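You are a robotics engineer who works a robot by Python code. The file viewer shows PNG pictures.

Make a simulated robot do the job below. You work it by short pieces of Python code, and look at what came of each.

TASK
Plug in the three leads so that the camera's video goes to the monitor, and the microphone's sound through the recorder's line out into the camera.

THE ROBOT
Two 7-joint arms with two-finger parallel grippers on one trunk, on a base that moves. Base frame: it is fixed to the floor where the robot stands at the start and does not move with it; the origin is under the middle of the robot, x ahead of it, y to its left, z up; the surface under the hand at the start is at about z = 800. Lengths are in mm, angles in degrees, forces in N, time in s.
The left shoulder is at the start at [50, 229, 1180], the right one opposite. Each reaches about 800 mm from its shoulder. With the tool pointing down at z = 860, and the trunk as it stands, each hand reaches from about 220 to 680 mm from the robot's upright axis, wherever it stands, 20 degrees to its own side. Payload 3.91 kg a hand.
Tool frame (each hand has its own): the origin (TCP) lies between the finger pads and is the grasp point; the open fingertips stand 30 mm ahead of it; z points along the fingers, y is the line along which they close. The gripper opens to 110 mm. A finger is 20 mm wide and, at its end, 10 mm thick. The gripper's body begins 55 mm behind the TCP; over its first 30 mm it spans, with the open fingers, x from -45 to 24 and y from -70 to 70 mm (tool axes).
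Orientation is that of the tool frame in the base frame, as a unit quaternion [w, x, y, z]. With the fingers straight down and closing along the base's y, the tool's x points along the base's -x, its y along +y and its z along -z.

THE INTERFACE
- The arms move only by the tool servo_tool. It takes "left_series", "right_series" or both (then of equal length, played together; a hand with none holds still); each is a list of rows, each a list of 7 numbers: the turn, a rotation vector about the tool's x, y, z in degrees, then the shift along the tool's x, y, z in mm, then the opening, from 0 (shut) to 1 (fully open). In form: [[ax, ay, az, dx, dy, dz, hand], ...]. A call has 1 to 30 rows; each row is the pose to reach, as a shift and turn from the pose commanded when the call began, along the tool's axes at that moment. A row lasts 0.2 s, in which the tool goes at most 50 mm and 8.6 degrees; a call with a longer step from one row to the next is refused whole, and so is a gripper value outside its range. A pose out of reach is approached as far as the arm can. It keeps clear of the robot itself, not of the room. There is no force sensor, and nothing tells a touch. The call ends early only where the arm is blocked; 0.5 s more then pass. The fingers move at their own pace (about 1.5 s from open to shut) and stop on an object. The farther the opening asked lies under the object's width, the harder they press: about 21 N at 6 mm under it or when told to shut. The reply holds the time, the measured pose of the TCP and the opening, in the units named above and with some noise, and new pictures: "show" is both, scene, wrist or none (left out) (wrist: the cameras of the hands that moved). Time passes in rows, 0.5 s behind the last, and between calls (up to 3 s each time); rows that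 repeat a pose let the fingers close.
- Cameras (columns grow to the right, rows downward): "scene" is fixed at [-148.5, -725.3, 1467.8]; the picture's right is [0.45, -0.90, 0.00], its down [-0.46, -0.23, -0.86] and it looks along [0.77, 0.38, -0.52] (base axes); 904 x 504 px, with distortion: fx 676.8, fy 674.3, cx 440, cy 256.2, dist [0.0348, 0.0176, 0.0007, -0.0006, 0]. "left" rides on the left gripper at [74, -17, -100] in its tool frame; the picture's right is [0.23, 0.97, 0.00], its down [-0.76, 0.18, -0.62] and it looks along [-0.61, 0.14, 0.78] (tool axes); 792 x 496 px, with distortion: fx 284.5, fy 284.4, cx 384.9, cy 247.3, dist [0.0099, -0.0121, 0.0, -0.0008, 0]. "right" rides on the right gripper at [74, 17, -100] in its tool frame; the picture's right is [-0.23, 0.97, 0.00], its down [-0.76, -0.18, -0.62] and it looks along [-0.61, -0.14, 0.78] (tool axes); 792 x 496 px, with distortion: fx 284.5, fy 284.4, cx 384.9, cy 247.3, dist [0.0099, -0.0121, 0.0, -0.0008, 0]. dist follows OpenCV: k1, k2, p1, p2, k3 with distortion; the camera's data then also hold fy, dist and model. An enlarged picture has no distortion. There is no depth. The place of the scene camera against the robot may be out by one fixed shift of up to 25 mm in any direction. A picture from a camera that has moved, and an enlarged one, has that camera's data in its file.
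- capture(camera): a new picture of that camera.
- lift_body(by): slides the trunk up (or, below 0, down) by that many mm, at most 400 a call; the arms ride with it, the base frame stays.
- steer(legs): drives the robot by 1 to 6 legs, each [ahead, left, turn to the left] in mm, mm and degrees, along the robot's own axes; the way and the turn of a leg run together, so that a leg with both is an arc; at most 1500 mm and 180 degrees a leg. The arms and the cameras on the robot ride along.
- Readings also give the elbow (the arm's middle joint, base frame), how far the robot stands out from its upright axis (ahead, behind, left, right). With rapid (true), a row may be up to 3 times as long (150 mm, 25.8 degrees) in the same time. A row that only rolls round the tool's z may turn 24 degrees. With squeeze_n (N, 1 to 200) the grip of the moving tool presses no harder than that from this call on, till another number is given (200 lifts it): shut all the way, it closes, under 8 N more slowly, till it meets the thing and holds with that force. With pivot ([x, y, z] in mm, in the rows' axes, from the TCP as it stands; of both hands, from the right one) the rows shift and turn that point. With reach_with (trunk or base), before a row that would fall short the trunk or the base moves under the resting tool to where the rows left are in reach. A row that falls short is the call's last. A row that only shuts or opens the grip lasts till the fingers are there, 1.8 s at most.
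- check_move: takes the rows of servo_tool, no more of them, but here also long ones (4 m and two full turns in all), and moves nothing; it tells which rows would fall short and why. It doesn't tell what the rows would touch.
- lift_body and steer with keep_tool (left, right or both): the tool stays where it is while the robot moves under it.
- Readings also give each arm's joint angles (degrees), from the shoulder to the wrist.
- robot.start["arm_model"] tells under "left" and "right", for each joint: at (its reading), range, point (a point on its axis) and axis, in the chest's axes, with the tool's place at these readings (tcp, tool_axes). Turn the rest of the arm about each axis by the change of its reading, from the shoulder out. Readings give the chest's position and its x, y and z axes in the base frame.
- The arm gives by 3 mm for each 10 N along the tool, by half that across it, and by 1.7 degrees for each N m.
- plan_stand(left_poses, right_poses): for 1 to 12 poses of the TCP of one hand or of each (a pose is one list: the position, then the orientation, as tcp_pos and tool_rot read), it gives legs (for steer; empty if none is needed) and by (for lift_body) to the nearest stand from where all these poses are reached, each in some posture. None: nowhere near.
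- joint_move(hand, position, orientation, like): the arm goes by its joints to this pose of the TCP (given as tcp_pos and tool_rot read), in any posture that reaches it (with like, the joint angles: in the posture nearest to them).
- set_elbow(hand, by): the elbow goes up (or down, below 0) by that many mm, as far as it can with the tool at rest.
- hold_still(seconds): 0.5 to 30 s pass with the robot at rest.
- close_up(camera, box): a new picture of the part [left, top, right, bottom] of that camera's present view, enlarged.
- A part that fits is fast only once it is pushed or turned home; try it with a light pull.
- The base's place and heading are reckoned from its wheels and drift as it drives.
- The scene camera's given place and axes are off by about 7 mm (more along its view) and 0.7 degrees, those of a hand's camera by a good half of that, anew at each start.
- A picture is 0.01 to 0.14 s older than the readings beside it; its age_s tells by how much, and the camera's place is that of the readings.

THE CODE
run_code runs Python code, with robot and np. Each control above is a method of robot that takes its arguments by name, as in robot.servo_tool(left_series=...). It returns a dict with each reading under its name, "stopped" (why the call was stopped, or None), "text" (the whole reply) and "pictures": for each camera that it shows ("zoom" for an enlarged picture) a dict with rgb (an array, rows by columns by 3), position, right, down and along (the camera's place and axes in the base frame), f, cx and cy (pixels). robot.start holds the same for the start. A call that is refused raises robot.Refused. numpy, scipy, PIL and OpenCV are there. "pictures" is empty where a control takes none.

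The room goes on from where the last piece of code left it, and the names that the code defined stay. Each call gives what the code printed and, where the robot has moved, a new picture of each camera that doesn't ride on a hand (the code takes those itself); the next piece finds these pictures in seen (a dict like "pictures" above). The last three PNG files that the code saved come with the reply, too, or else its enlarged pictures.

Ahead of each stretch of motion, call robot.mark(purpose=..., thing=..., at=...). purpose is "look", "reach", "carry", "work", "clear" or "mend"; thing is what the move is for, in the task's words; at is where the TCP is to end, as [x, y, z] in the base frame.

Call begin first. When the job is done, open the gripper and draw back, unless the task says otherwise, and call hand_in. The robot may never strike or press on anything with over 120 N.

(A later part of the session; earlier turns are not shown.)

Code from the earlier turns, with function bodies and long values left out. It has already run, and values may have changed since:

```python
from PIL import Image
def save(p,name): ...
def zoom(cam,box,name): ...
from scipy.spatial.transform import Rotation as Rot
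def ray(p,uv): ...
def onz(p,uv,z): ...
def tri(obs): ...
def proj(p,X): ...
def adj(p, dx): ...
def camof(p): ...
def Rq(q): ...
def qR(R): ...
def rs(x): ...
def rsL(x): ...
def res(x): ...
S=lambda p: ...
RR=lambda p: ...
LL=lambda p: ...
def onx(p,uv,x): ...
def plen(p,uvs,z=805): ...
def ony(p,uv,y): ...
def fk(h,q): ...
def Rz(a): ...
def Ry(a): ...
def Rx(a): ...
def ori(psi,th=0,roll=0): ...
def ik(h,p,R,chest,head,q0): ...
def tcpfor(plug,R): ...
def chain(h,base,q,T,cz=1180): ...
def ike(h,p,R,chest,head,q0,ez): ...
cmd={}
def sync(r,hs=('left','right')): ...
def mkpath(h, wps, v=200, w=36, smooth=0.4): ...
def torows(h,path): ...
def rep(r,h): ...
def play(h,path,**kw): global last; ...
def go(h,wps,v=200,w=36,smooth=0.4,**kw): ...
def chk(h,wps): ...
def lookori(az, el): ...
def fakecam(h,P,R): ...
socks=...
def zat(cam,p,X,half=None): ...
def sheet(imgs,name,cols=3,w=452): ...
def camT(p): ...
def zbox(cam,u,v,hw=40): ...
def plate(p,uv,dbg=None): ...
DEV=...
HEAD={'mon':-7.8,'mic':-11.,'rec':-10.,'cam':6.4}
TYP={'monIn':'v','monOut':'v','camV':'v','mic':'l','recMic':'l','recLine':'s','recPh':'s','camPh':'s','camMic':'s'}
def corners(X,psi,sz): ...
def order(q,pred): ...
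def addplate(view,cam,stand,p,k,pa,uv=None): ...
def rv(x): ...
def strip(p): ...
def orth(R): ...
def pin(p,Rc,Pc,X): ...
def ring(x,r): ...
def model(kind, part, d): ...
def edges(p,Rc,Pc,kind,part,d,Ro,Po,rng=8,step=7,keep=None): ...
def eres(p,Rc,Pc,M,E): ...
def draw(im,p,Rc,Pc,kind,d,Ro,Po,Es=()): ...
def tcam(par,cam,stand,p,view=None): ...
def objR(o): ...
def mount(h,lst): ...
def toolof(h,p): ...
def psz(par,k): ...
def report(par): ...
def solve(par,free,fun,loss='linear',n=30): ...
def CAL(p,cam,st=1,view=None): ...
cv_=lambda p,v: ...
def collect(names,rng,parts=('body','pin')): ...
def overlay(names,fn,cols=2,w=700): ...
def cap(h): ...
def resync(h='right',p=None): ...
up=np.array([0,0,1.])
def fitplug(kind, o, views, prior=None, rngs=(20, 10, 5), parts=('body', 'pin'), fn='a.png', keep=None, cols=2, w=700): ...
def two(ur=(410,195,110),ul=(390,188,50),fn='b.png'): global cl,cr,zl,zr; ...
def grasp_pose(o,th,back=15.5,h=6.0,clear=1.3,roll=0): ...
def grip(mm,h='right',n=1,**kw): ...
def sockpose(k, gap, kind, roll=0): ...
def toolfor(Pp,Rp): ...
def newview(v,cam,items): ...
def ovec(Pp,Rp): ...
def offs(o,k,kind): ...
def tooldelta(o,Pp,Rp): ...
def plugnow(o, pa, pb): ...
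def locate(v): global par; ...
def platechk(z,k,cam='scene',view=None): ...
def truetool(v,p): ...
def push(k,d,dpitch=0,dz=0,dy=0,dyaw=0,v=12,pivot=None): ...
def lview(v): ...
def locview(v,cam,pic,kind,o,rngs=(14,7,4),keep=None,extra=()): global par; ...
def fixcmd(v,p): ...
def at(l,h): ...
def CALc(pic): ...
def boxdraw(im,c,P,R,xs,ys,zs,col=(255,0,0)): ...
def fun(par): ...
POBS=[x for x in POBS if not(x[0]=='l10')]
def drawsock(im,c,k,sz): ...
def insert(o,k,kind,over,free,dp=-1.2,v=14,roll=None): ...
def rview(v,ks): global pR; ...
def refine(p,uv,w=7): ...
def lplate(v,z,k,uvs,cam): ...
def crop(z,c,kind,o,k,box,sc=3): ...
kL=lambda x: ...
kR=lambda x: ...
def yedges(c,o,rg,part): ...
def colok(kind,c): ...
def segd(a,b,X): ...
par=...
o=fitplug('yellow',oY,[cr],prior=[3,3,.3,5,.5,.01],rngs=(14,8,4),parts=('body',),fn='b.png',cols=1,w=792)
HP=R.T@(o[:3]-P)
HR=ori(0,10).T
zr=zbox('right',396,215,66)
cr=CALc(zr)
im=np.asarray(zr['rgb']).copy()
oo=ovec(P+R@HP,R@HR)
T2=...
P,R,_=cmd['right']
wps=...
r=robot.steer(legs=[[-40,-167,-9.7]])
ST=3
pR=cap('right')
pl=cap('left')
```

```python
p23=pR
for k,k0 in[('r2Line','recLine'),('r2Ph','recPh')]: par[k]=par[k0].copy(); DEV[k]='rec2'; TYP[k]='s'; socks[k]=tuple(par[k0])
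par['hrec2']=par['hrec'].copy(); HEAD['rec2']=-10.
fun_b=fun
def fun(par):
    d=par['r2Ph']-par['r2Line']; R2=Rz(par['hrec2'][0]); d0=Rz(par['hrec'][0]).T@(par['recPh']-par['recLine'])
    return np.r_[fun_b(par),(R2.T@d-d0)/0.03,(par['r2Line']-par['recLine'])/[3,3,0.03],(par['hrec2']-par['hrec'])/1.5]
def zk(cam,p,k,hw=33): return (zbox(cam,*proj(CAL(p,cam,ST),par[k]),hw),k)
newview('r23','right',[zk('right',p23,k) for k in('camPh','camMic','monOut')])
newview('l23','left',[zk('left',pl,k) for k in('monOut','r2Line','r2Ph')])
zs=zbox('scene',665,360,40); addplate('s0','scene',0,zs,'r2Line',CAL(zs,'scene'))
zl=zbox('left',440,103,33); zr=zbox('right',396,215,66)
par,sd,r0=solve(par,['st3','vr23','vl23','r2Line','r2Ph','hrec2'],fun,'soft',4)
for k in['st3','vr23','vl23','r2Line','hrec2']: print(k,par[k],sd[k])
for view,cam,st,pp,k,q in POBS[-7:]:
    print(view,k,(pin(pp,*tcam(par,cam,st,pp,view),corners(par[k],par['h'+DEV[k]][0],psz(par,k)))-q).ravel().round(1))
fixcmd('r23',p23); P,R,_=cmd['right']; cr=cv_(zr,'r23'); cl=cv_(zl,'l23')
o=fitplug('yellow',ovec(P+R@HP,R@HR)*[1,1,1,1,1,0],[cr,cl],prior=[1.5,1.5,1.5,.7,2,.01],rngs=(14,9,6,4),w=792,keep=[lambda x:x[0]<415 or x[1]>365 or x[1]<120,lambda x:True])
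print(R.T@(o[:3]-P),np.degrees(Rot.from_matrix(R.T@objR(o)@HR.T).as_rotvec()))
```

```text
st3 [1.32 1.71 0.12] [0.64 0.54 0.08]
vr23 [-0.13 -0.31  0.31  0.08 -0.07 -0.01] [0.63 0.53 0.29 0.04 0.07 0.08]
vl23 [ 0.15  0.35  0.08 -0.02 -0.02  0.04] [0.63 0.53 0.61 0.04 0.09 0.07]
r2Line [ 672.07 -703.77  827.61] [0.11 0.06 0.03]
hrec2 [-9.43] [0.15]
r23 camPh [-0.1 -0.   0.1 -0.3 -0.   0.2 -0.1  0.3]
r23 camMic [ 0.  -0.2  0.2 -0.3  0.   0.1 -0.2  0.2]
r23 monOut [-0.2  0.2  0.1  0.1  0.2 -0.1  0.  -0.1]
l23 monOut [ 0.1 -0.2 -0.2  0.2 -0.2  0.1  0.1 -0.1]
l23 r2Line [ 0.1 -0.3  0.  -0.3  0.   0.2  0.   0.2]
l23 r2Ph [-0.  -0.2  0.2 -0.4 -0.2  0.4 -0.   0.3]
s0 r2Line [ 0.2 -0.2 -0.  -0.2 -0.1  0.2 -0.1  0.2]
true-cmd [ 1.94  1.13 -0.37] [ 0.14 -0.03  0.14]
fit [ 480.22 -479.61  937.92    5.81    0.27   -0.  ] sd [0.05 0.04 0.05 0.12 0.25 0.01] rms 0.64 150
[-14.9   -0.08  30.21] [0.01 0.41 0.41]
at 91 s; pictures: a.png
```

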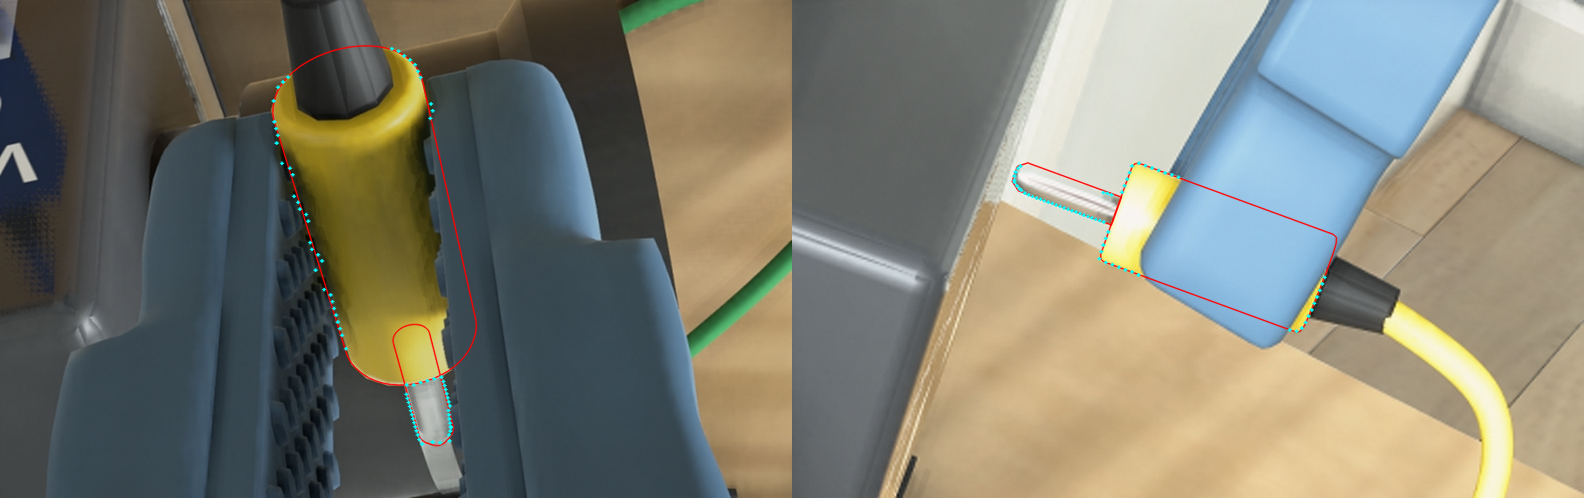

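```python
HP=R.T@(o[:3]-P); HR=R.T@objR(o)
Pw,Rw=toolfor(*sockpose('camMic',4,'yellow')); print(Pw)
wps=[((448,-570,960),Rw,None),((442,-645,935),Rw,None),(Pw-22*Rz(6.7)[:,0]+10*up,Rw,None,110),(Pw-7*Rz(6.7)[:,0],Rw,None,60),(Pw,Rw,None,25)]
chk('right',wps)
robot.mark(purpose='carry',thing='yellow lead to the camera MIC IN',at=Pw.tolist())
go('right',wps,v=150)
rview('r24',['camPh']); p24=pR; save(pR,'a.png'); pl=cap('left'); save(pl,'c.png')
zr=zbox('right',398,228,66); zl=zbox('left',*proj(CAL(pl,'left',ST),par['camMic']-[15,0,0]),33); zs=zbox('scene',604,412,36); sheet([zr['rgb'],zl['rgb'],zs['rgb']],'b.png',2,792)
```

```text
[ 479.95 -642.71  870.7 ]
every row is in reach
right t 94.1 pos [ 476.1 -645.8  869.6] err [-3.85 -3.09 -1.1 ] roterr [-0.13  0.06  0.02] grip 10.6 q [84.1, 78.6, -110.7, 125.4, -115.2, 62.3, -133.6] chest [120.8, -321.1, 1182.4] stopped None
view r24 [ 0.29 -0.52  0.2  -0.   -0.03 -0.02]
true-cmd in socket axes [-0.51 -0.52 -0.72] [-0.26  0.1   0.05]
at 94 s; pictures: scene, a.png, c.png, b.png
```

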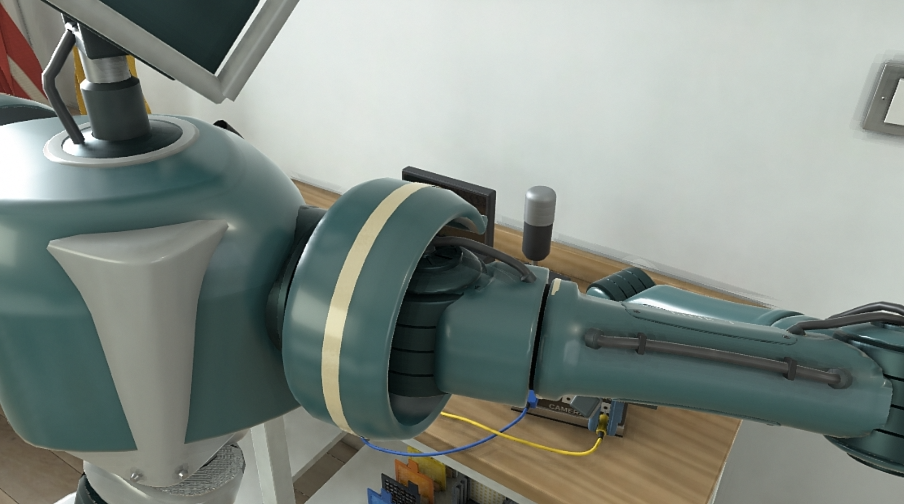

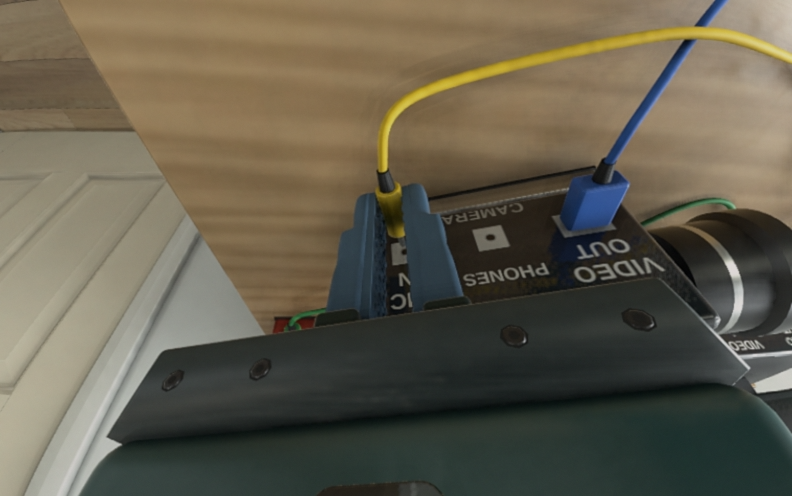

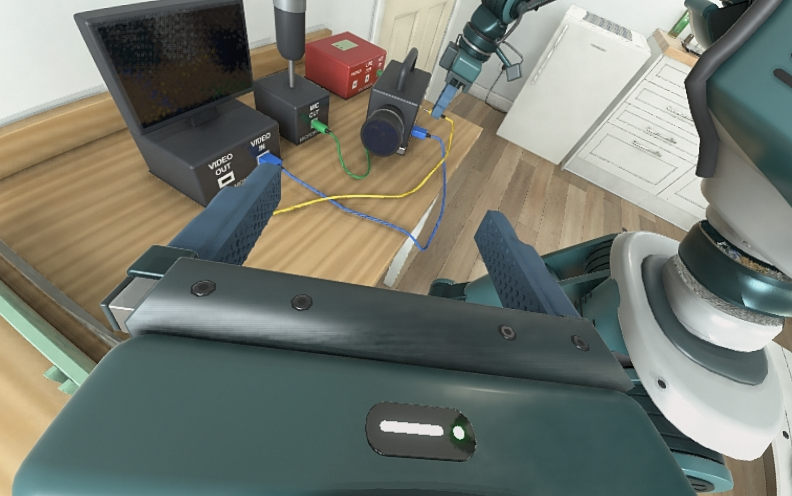

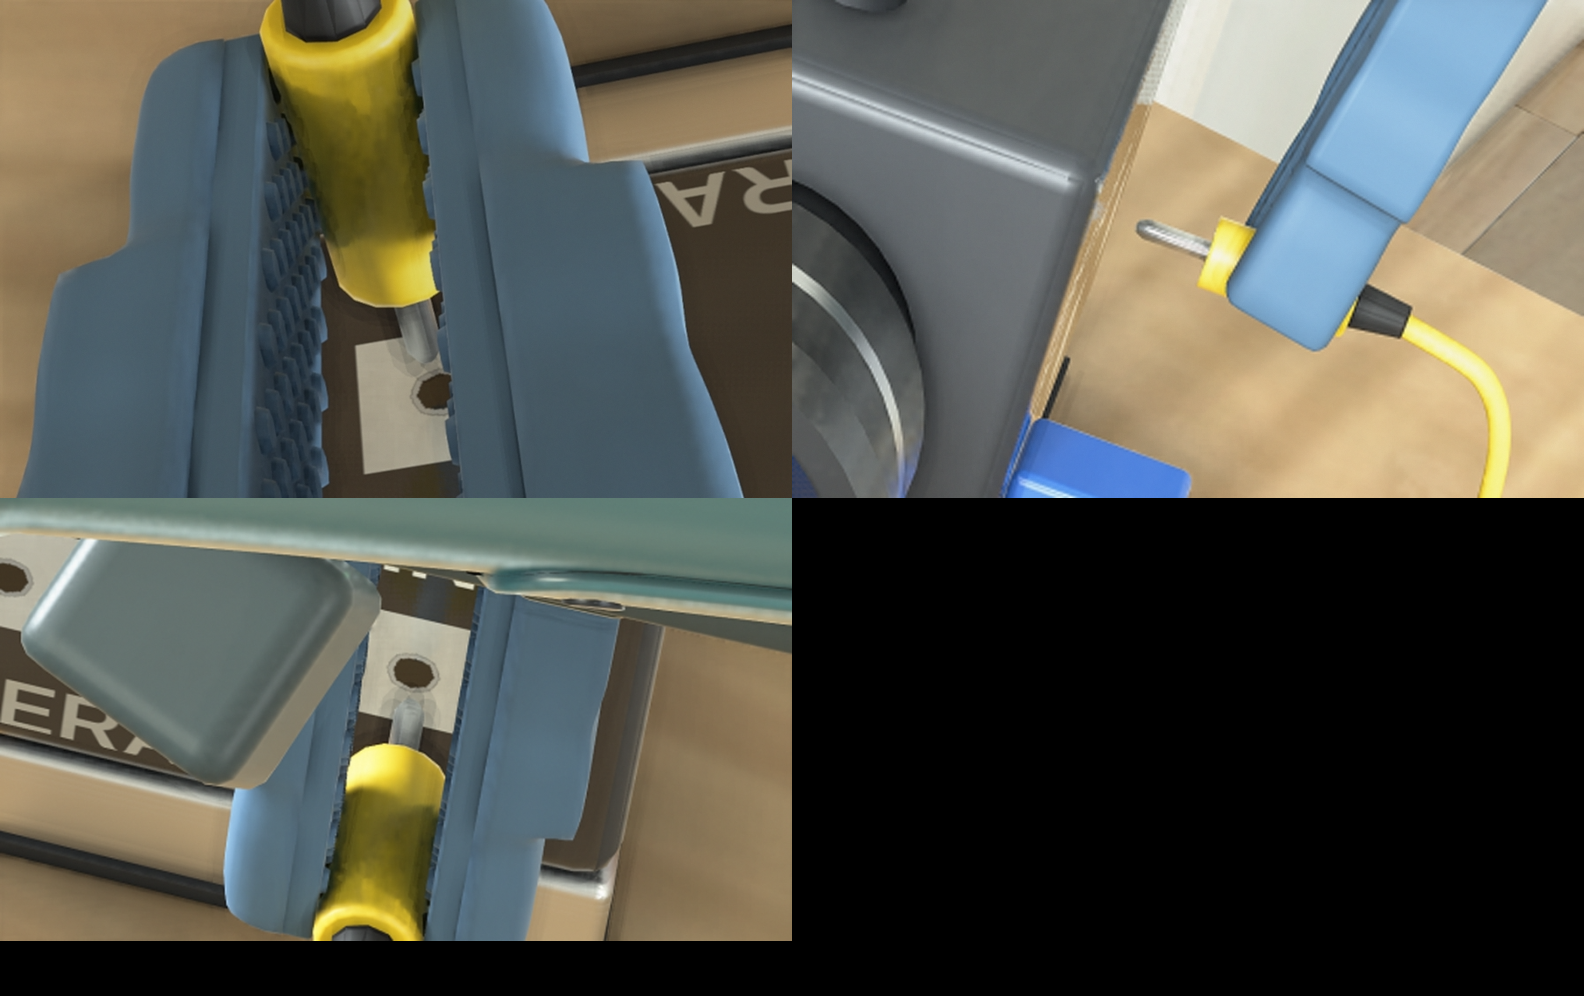

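```python
lplate('r24',zr,'camMic',[(356,346),(364,474)],'right'); locate('r24')
newview('l24','left',[zk('left',pl,k) for k in('monOut','r2Line','r2Ph')]); locate('l24')
cr=cv_(zr,'r24'); cl=cv_(zl,'l24'); cs_=CAL(zs,'scene'); fixcmd('r24',p24); P,R,_=cmd['right']
par['yellow']=np.array([28,11.95,0.55,13.8,3.4,0.7])
o=fitplug('yellow',ovec(P+R@HP,R@HR)*[1,1,1,1,1,0],[cr,cl,cs_],prior=[1,1,1,.5,.7,.01],rngs=(10,6,4),w=792,keep=[lambda x:x[0]<405 or x[1]>290 or x[1]<50,lambda x:True,lambda x:x[1]<310 or x[1]>470])
offs(o,'camMic','yellow'); print(R.T@(o[:3]-P))
Image.fromarray(np.vstack([crop(zr,cr,'yellow',o,'camMic',(320,280,500,480),4),crop(zs,cs_,'yellow',o,'camMic',(385,120,565,310),4)])).save('b.png')
```

```text
r24 camMic [ nan  nan  6.1 -5.5  5.5 -5.4  nan  nan]
view r24 [ 0.21 -0.57  0.28 -0.03 -0.04  0.01]
view l24 [-0.16  0.14 -0.44  0.    0.08  0.06]
true-cmd [-0.5  -0.62 -0.63] [-0.29  0.06  0.08]
fit [ 499.48 -640.99  842.94    7.15    0.78   -0.  ] sd [0.07 0.03 0.06 0.1  0.27 0.01] rms 0.69 180
tip-socket (ahead,left,up) [-4.72 -0.49 -0.93] yaw 0.46 pitch(down+) 0.78 roll -0.0
[-14.98  -0.03  30.3 ]
at 94 s; pictures: a.png, b.png
```

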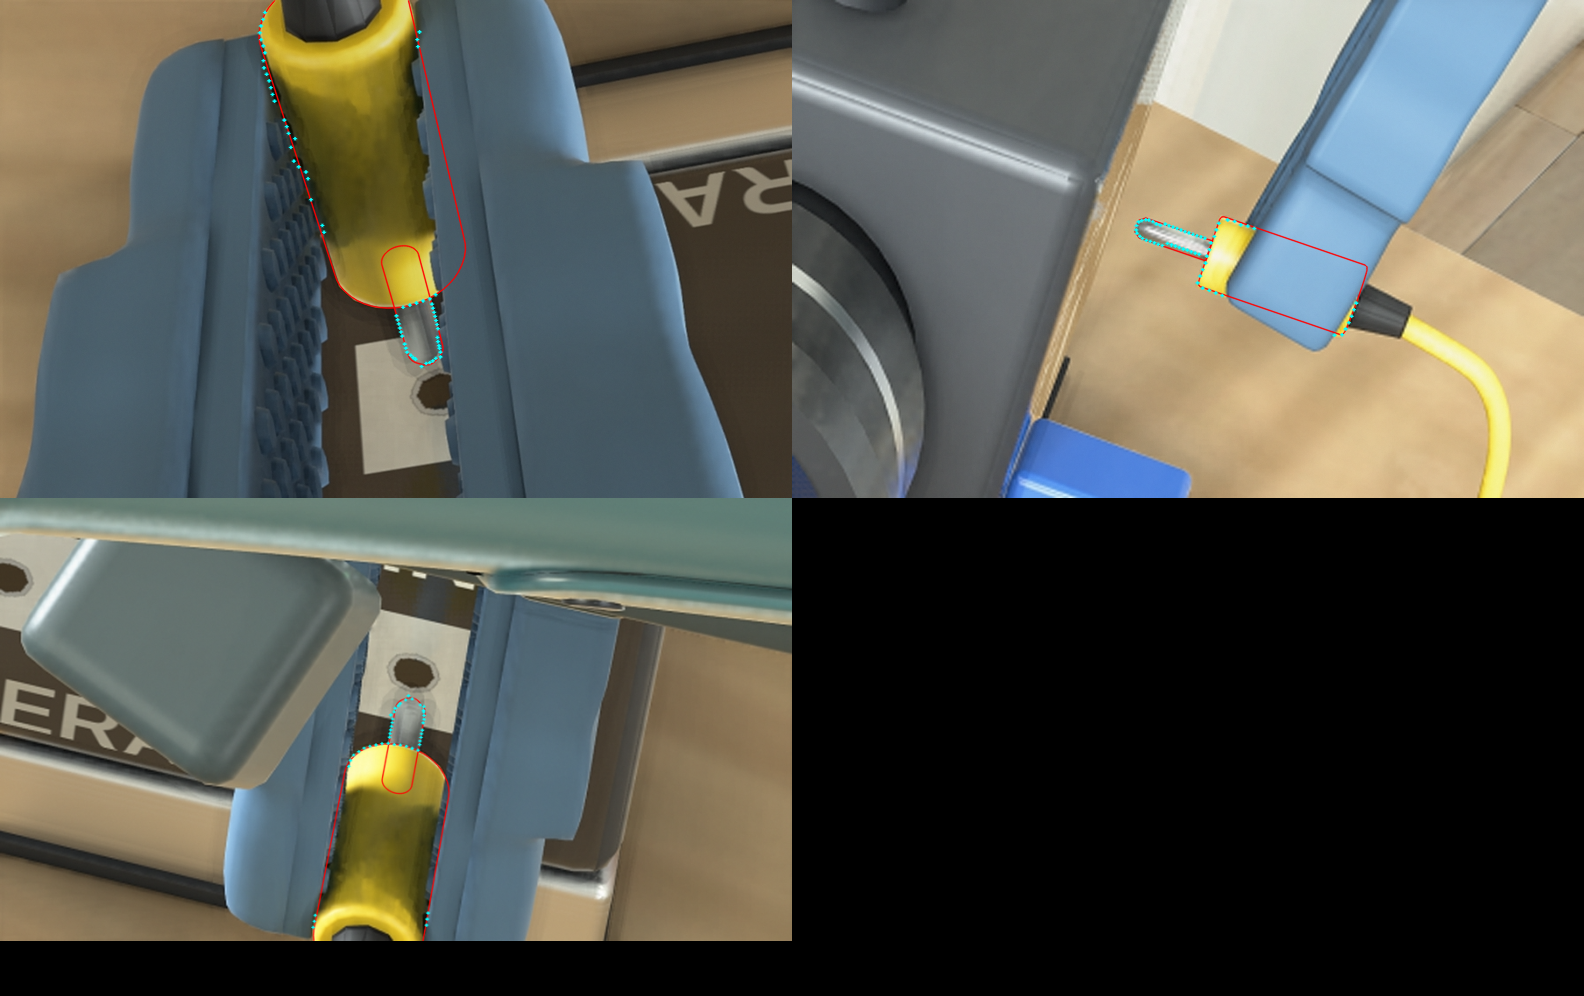

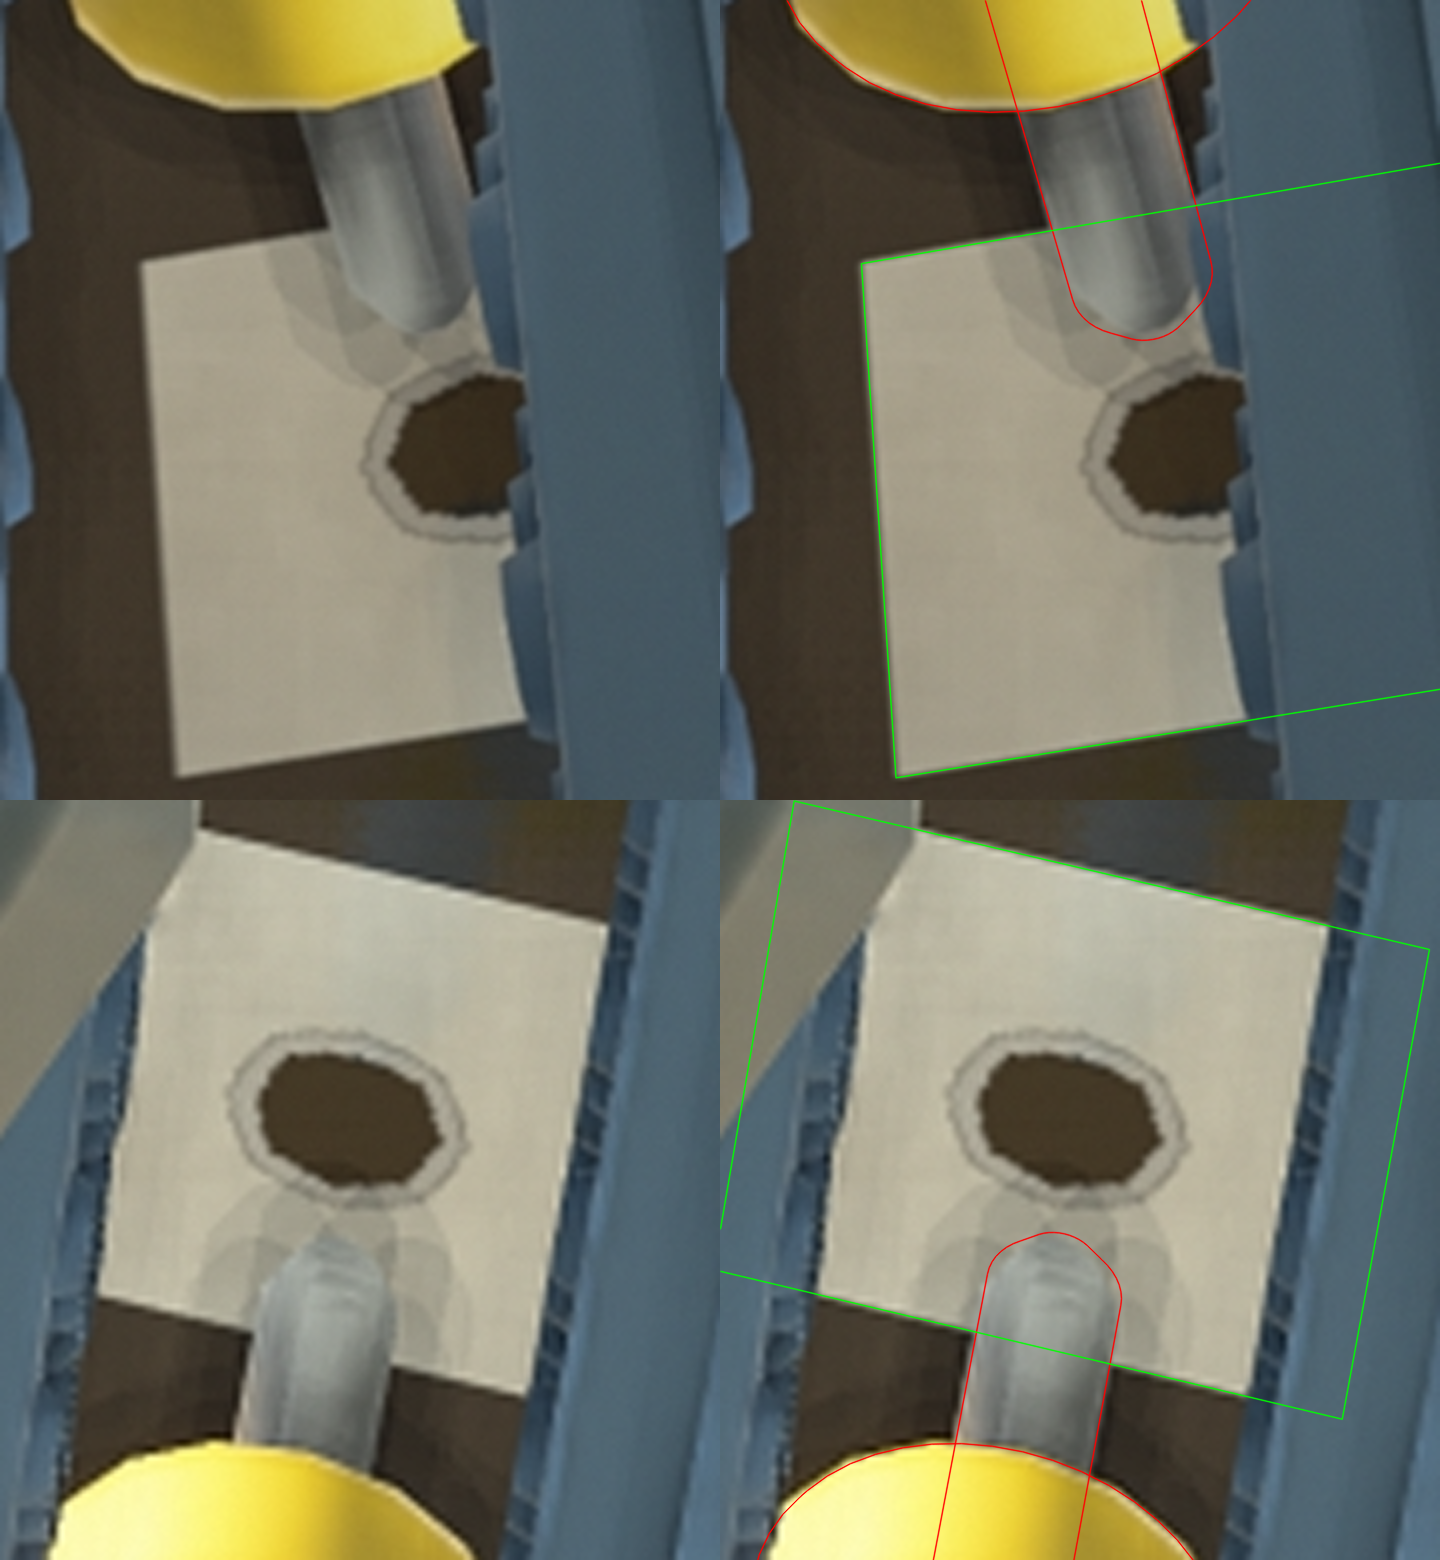

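```python
k='camMic'; Rs=Rz(par['hcam'][0]); o[4]=0.55
w0=tooldelta(o,*sockpose(k,1.5,'yellow')); w2=tooldelta(o,*sockpose(k,-6,'yellow')); w4=insert(o,k,'yellow',7.5,3)[-1]
robot.mark(purpose='work',thing='yellow lead into the camera MIC IN',at=w4[0].tolist())
go('right',[(*w0,None,9),(*w2,None,12)],smooth=0.2)
rview('r25',['camPh']); lag=Rs.T@(truetool('r25',pR)[0]-cmd['right'][0])
zl0=zbox('left',*proj(CAL(pl,'left',ST),par['camMic']-[15,0,0]),33)
if lag[0]>-3:
    go('right',[w4],smooth=0.2); rview('r26',['camPh'])
zr=zbox('right',398,220,66); zl=zbox('left',*proj(CAL(pl,'left',ST),par['camMic']-[15,0,0]),33); zs=zbox('scene',604,410,36); cs_=CAL(zs,'scene')
oo=ovec(*sockpose(k,-13.8,'yellow')); im=np.asarray(zs['rgb']).copy(); draw(im,cs_,*camT(cs_),'yellow',par['yellow'],objR(oo),oo[:3]); drawsock(im,cs_,k,psz(par,k))
sheet([zl0['rgb'],zl['rgb'],zr['rgb'],im],'b.png',2,792)
```

```text
right t 95.6 pos [ 484.8 -643.4  871. ] err [-4.95 -2.06  0.39] roterr [ 0.25  0.45 -0.03] grip 10.6 q [84.2, 77.3, -110.0, 124.1, -114.3, 62.4, -133.4] chest [120.5, -321.1, 1182.4] stopped None
view r25 [ 1.18 -1.02 -0.01 -0.04 -0.07 -0.05]
true-cmd in socket axes [-2.03 -0.03  0.41] [ 0.31  0.52 -0.05]
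right t 97.2 pos [ 493.9 -641.8  870.9] err [-10.5   -2.17   0.87] roterr [-0.08  1.17 -0.17] grip 10.6 q [83.9, 75.7, -109.5, 122.4, -114.1, 62.1, -133.4] chest [119.1, -321.1, 1182.4] stopped None
view r26 [ 1.12 -1.57 -0.03  0.02 -0.04 -0.08]
true-cmd in socket axes [-7.01  0.12  0.73] [-0.    1.12 -0.06]
at 97 s; pictures: scene, b.png
```

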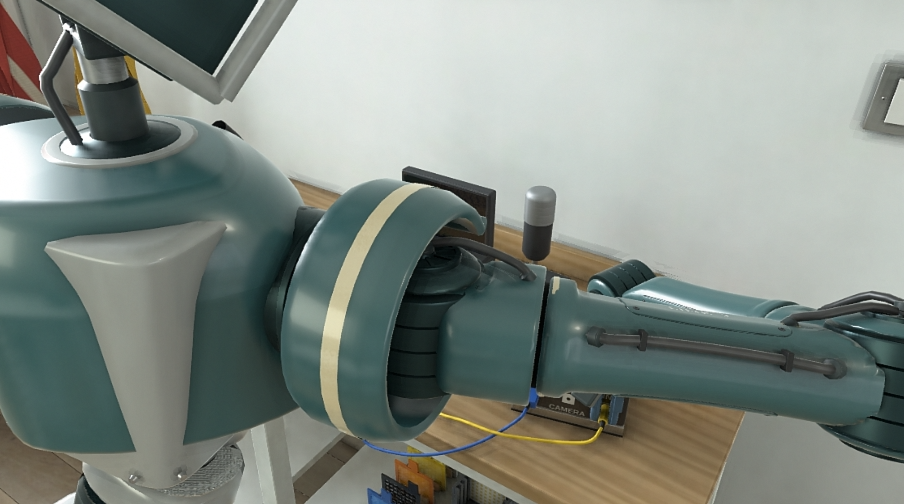

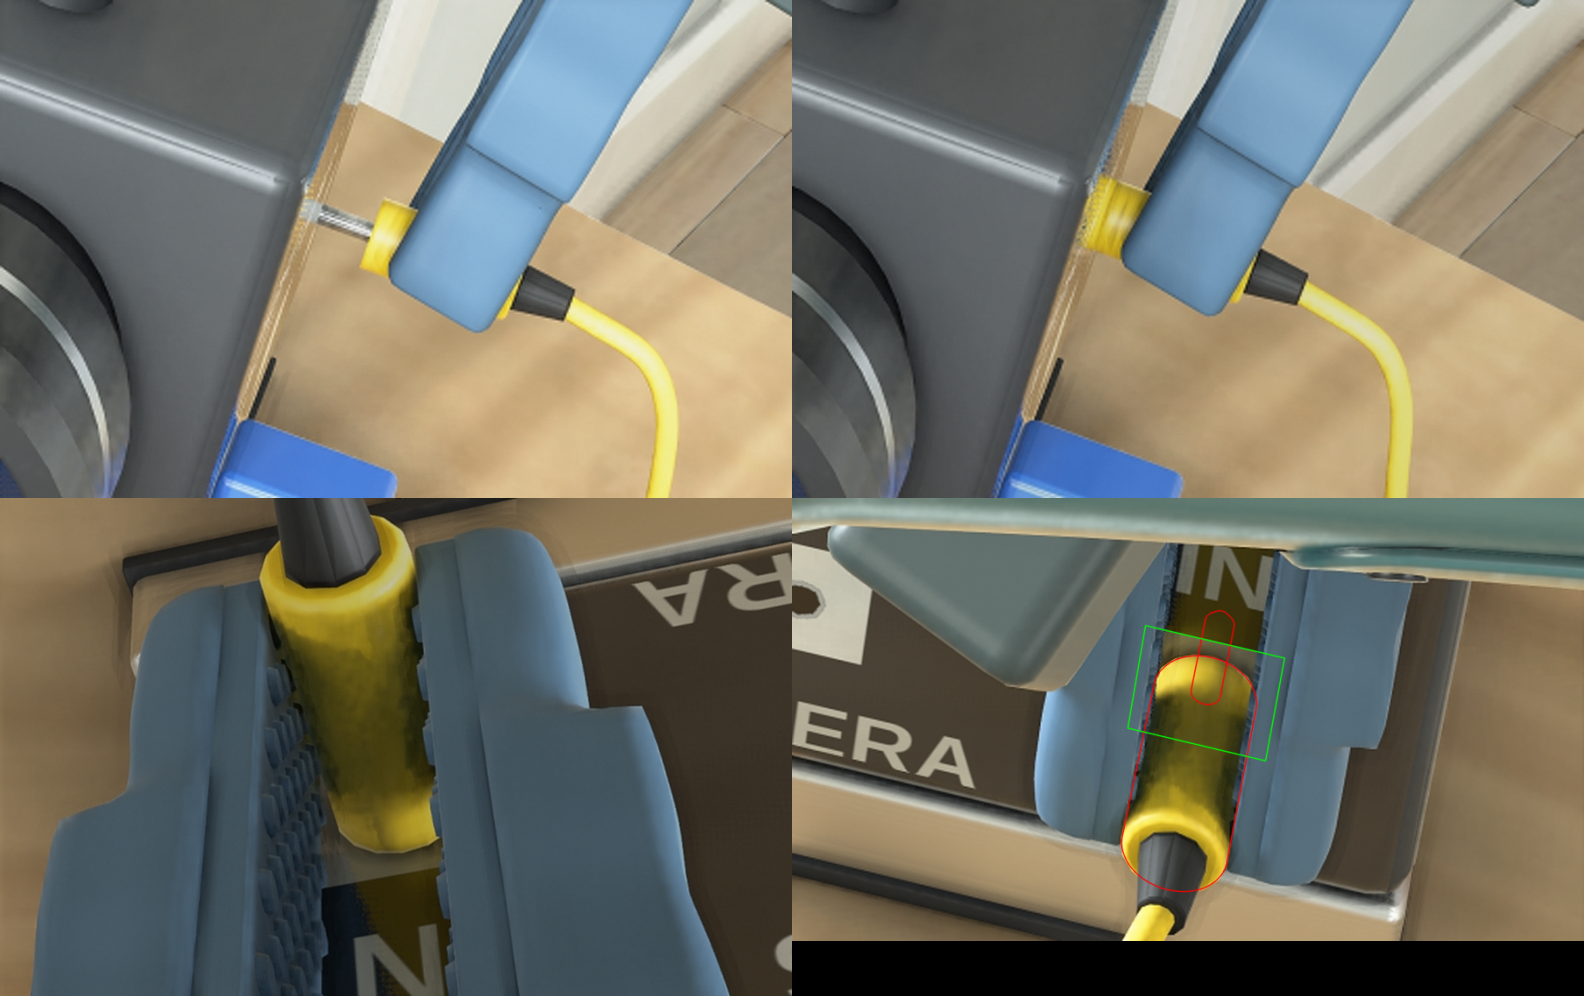

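```python
wp=push(k,-9.3,1.2,v=18,pivot=par[k]+7*Rs[:,0])
robot.mark(purpose='work',thing='yellow lead in the camera MIC IN (light pull)',at=wp[0].tolist())
go('right',[wp],smooth=0.2); rview('r27',['camPh'])
zl=zbox('left',*proj(CAL(pl,'left',ST),par['camMic']-[15,0,0]),33); zs=zbox('scene',604,410,36); cs_=CAL(zs,'scene')
im=np.asarray(zs['rgb']).copy(); draw(im,cs_,*camT(cs_),'yellow',par['yellow'],objR(oo),oo[:3]); sheet([zl['rgb'],im],'b.png',2,792)
pl=cap('left'); newview('l27','left',[zk('left',pl,k_) for k_ in('monOut','r2Line','r2Ph')]); locate('l27')
zc=zbox('left',330,205,150); save(zc,'a.png'); cc=cv_(zc,'l27')
```

```text
right t 98.3 pos [ 493.8 -642.   870.9] err [-1.91 -1.35  0.45] roterr [ 0.4  -0.12 -0.03] grip 10.6 q [83.8, 76.2, -109.3, 122.7, -114.2, 61.9, -133.6] chest [121.9, -320.8, 1182.4] stopped None
view r27 [ 0.75 -1.01  0.86 -0.01 -0.08 -0.05]
true-cmd in socket axes [ 1.92 -0.02  0.02] [ 0.31 -0.15  0.04]
view l27 [-0.01  0.21 -0.13 -0.03  0.03  0.07]
at 98 s; pictures: scene, b.png, a.png
```

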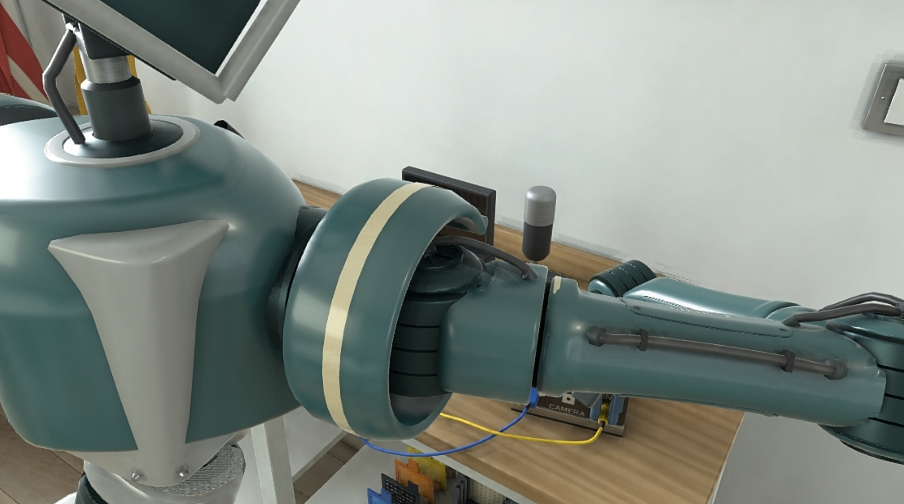

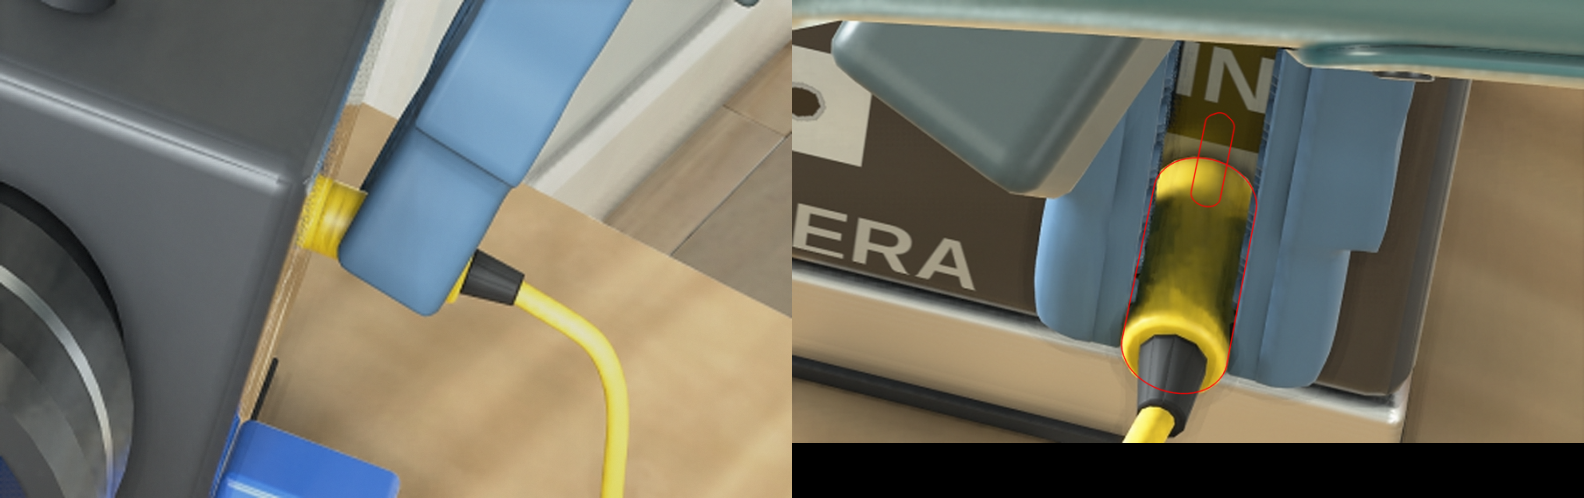

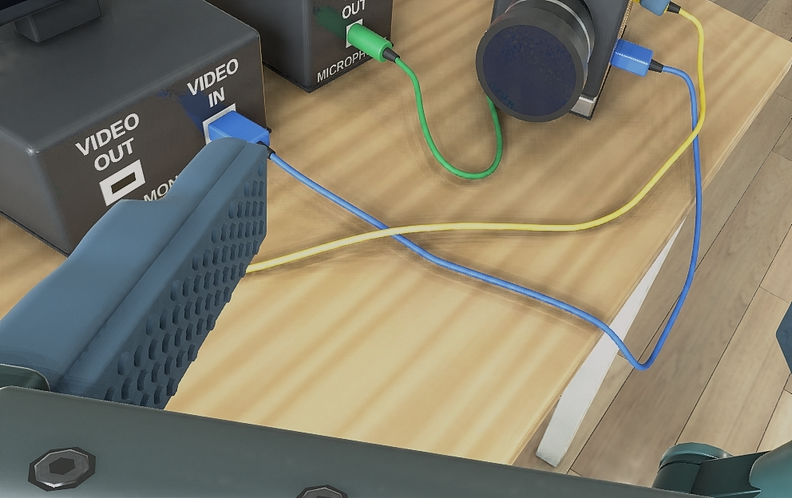

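```python
pts_=[(680,10,843),(700,35,836),(704,90,820),(690,140,812),(640,195,803),(600,222,803),(530,227,805),(460,225,812),(390,232,816),(320,251,810),(248,270,804)]
C3=np.array([onz(cc,(u,v),z) for u,v,z in pts_]); L=np.linalg.norm(np.diff(C3,axis=0),axis=1).sum(); d=C3[-1]-C3[-2]; hd=np.degrees(np.arctan2(d[1],d[0])); print(C3,L,hd)
est=C3[-1]+(530-L+24)*Rz(hd)[:,0]; print(est)
P,R,_=cmd['right']; f=Rs[:,0]
Rh=ori(38,8); Ph=np.array([est[0]-28,est[1]-25,915.])
wps=[((462,-620,935),ori(7,9),24),((465,-480,950),ori(14,8),24),((540,-330,945),ori(28,8),24),(Ph,Rh,24)]
chk('right',wps+[(tcpfor([est[0],est[1],806],ori(a,8)),ori(a,8)) for a in(35,40,45,50,55)])
```

```text
[[ 479.6  -643.32  843.  ]
 [ 456.03 -632.18  836.  ]
 [ 434.2  -585.06  820.  ]
 [ 427.86 -525.89  812.  ]
 [ 443.8  -452.95  803.  ]
 [ 459.88 -409.34  803.  ]
 [ 498.05 -374.87  805.  ]
 [ 534.13 -343.48  812.  ]
 [ 564.46 -310.65  816.  ]
 [ 592.14 -280.77  810.  ]
 [ 619.37 -252.19  804.  ]] 488.8265610098575 46.39850221614466
[ 664.31 -204.99  804.  ]
right hand would fall short: row 8, 9 (row 8: joint 7 at its end (1 is at the shoulder); short by 1.0 mm and 3.0 degrees; another posture of the arm reaches the last pose; with reach_with the robot looks for a place from which the rows are in reach)
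at 98 s; pictures: scene
```

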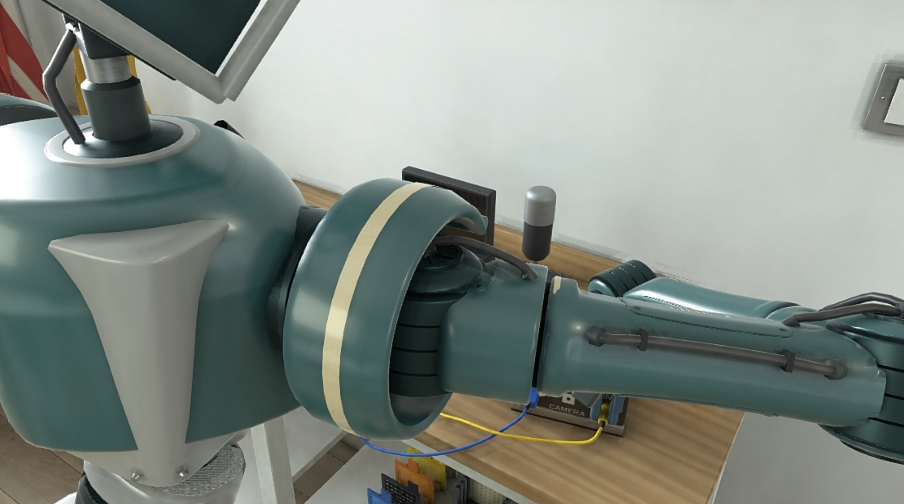

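```python
robot.mark(purpose='clear',thing='yellow lead in the camera MIC IN',at=(P-24*R[:,2]).tolist())
play('right',[(P+1.5*f,R,22),(P+1.5*f,R,24),(P+1.5*f-3*R[:,2],R,24),(P-13*R[:,2],R,24),(P-24*R[:,2],R,24)])
robot.mark(purpose='reach',thing='yellow lead, second plug',at=Ph.tolist())
go('right',wps,v=220)
pR=cap('right'); save(pR,'a.png')
zs=zbox('scene',604,410,50); save(zs,'b.png')
```

```text
right t 99.9 pos [ 487.8 -642.2  894.4] err [-3.4  -1.16  0.38] roterr [ 0.3  -0.12 -0.15] grip 23.8 q [85.9, 78.6, -107.2, 125.6, -111.6, 65.4, -134.7] chest [121.6, -320.8, 1182.4] stopped None
right t 103.3 pos [ 635.  -233.4  918.2] err [-1.31 -3.41  3.2 ] roterr [ 0.38  0.13 -0.3 ] grip 23.8 q [84.8, -2.9, -97.4, 63.3, -95.3, 73.9, -150.3] chest [121.4, -320.0, 1181.8] stopped None
at 103 s; pictures: scene, a.png, b.png
```

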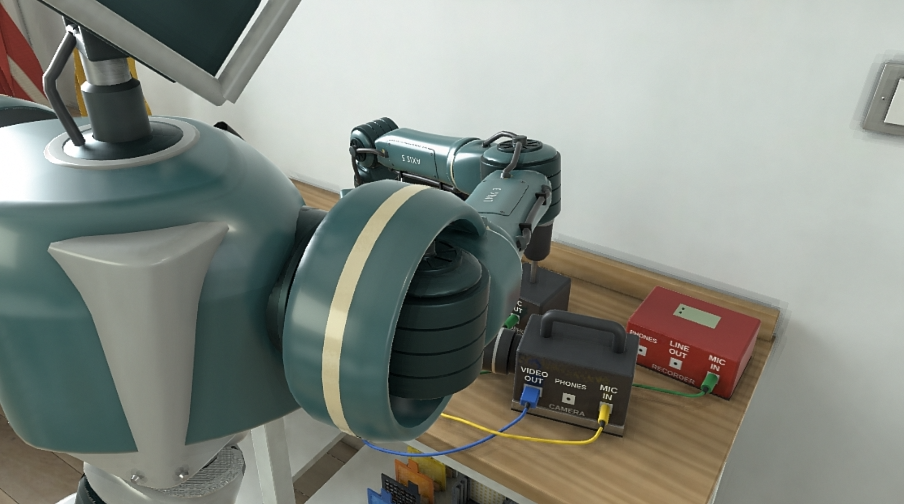

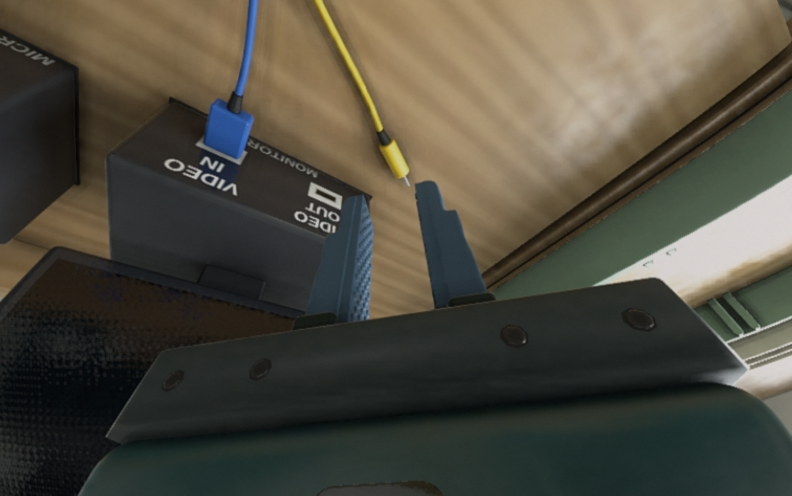

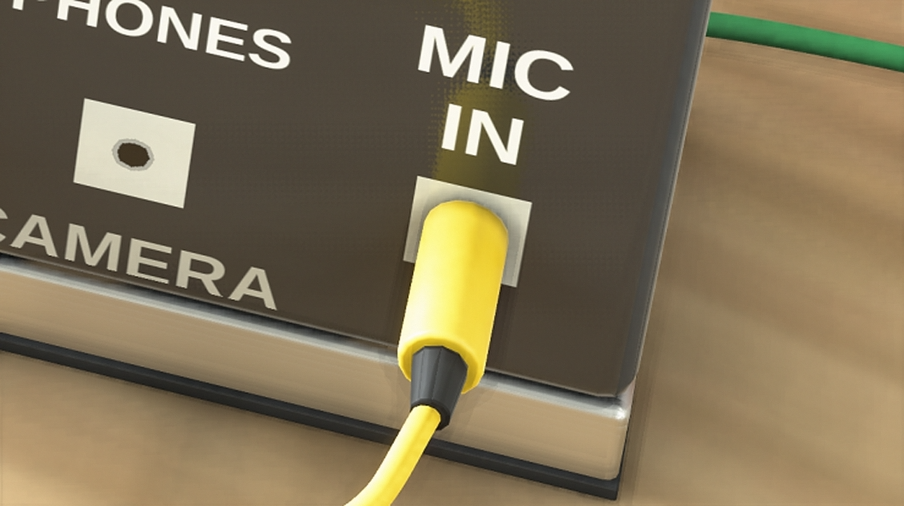

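```python
rview('r28',['monOut']); p28=pR; fixcmd('r28',p28)
zr=zbox('right',395,160,50); cr=cv_(zr,'r28')
a=onz(cv_(pR,'r28'),(381,132),805.9); b=onz(cv_(pR,'r28'),(409,186),805.9); hd=np.degrees(np.arctan2(*(b-a)[1::-1])); print(a,b,hd)
oY=fitplug('yellow',np.r_[a+38*Rz(hd)[:,0],hd,0,0],[cr],prior=[5,5,.15,5,.3,.01],rngs=(25,14,8,4),fn='a.png',cols=1,w=792)
for th in(6,9,12):
    Pg,Rg=grasp_pose(oY,th,back=15,h=5.9,clear=0.9); print(th,Pg); chk('right',[(Pg+[0,0,30],Rg),(Pg,Rg)])
```

```text
view r28 [-0.09  0.35 -0.23  0.05  0.02  0.  ]
true-cmd in socket axes [1.2  0.11 2.1 ] [ 0.38  0.15 -0.03]
true-cmd [ 1.21 -0.06  2.1 ] [ 0.4   0.09 -0.03]
[ 641.31 -230.89  805.9 ] [ 672.85 -191.59  805.9 ] 51.25598185103021
fit [ 664.44 -202.26  805.84   51.67    0.39    0.  ] sd [0.09 0.08 0.15 0.17 0.29 0.01] rms 0.65 68
6 [ 653.43 -216.18  832.01]
right hand would fall short: row 2 (row 2: joint 7 at its end (1 is at the shoulder); short by 29.0 mm and 1.0 degrees; another posture of the arm reaches the last pose; with reach_with the robot looks for a place from which the rows are in reach)
9 [ 652.54 -217.31  832.32]
every row is in reach
12 [ 651.62 -218.47  832.55]
every row is in reach
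at 103 s; pictures: scene, a.png
```

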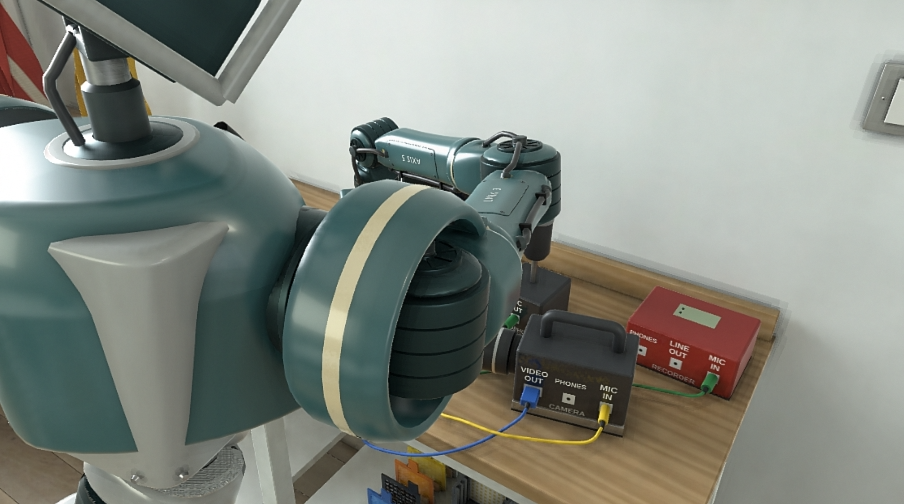

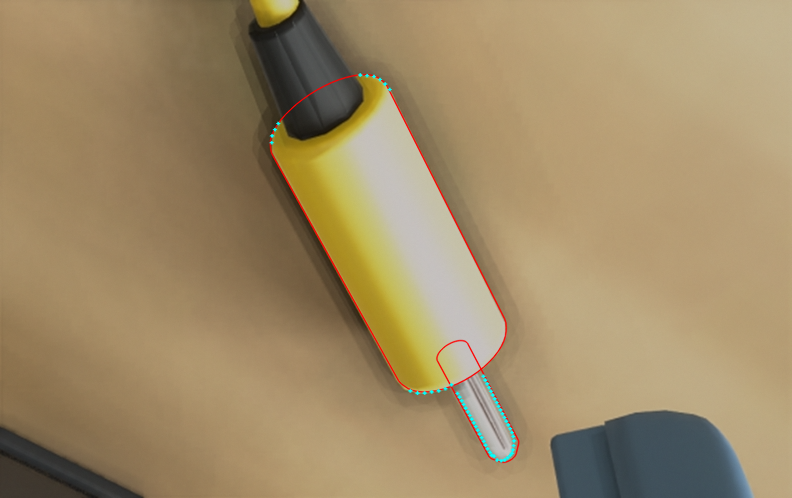

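```python
o_=oY.copy(); o_[:3]=oY[:3]-15*Rz(oY[3])[:,0]+15*Rz(48.5)[:,0]; o_[3]=48.5
Pg,Rg=grasp_pose(o_,9,back=15,h=5.9,clear=0.9)
wps=[(Pg+[0,0,30],Rg,24),(Pg+[0,0,10],Rg,24,55),(Pg,Rg,24,28)]
chk('right',wps)
robot.mark(purpose='reach',thing='yellow lead, second plug',at=Pg.tolist())
go('right',wps,v=110,smooth=0.3)
pR=cap('right'); zr=zbox('right',396,215,90); cr=CALc(zr)
o=fitplug('yellow',oY,[cr],prior=[3,3,.6,5,.5,.01],rngs=(14,8,4),parts=('body',),fn='b.png',cols=1,w=792)
P,R,_=cmd['right']; print('plug in tool',R.T@(o[:3]-P)); save(pR,'a.png')
```

```text
every row is in reach
right t 105.2 pos [ 651.2 -219.7  832.3] err [-1.16 -2.54 -0.02] roterr [ 0.01 -0.04 -0.31] grip 23.8 q [75.4, -9.8, -100.5, 46.7, -97.1, 65.7, -169.0] chest [121.4, -319.9, 1181.8] stopped None
fit [ 663.8  -201.59  805.94   51.27    0.4     0.  ] sd [0.29 0.33 0.42 0.46 0.48 0.01] rms 0.22 33
plug in tool [-14.87   1.75  29.07]
at 105 s; pictures: scene, b.png, a.png
```

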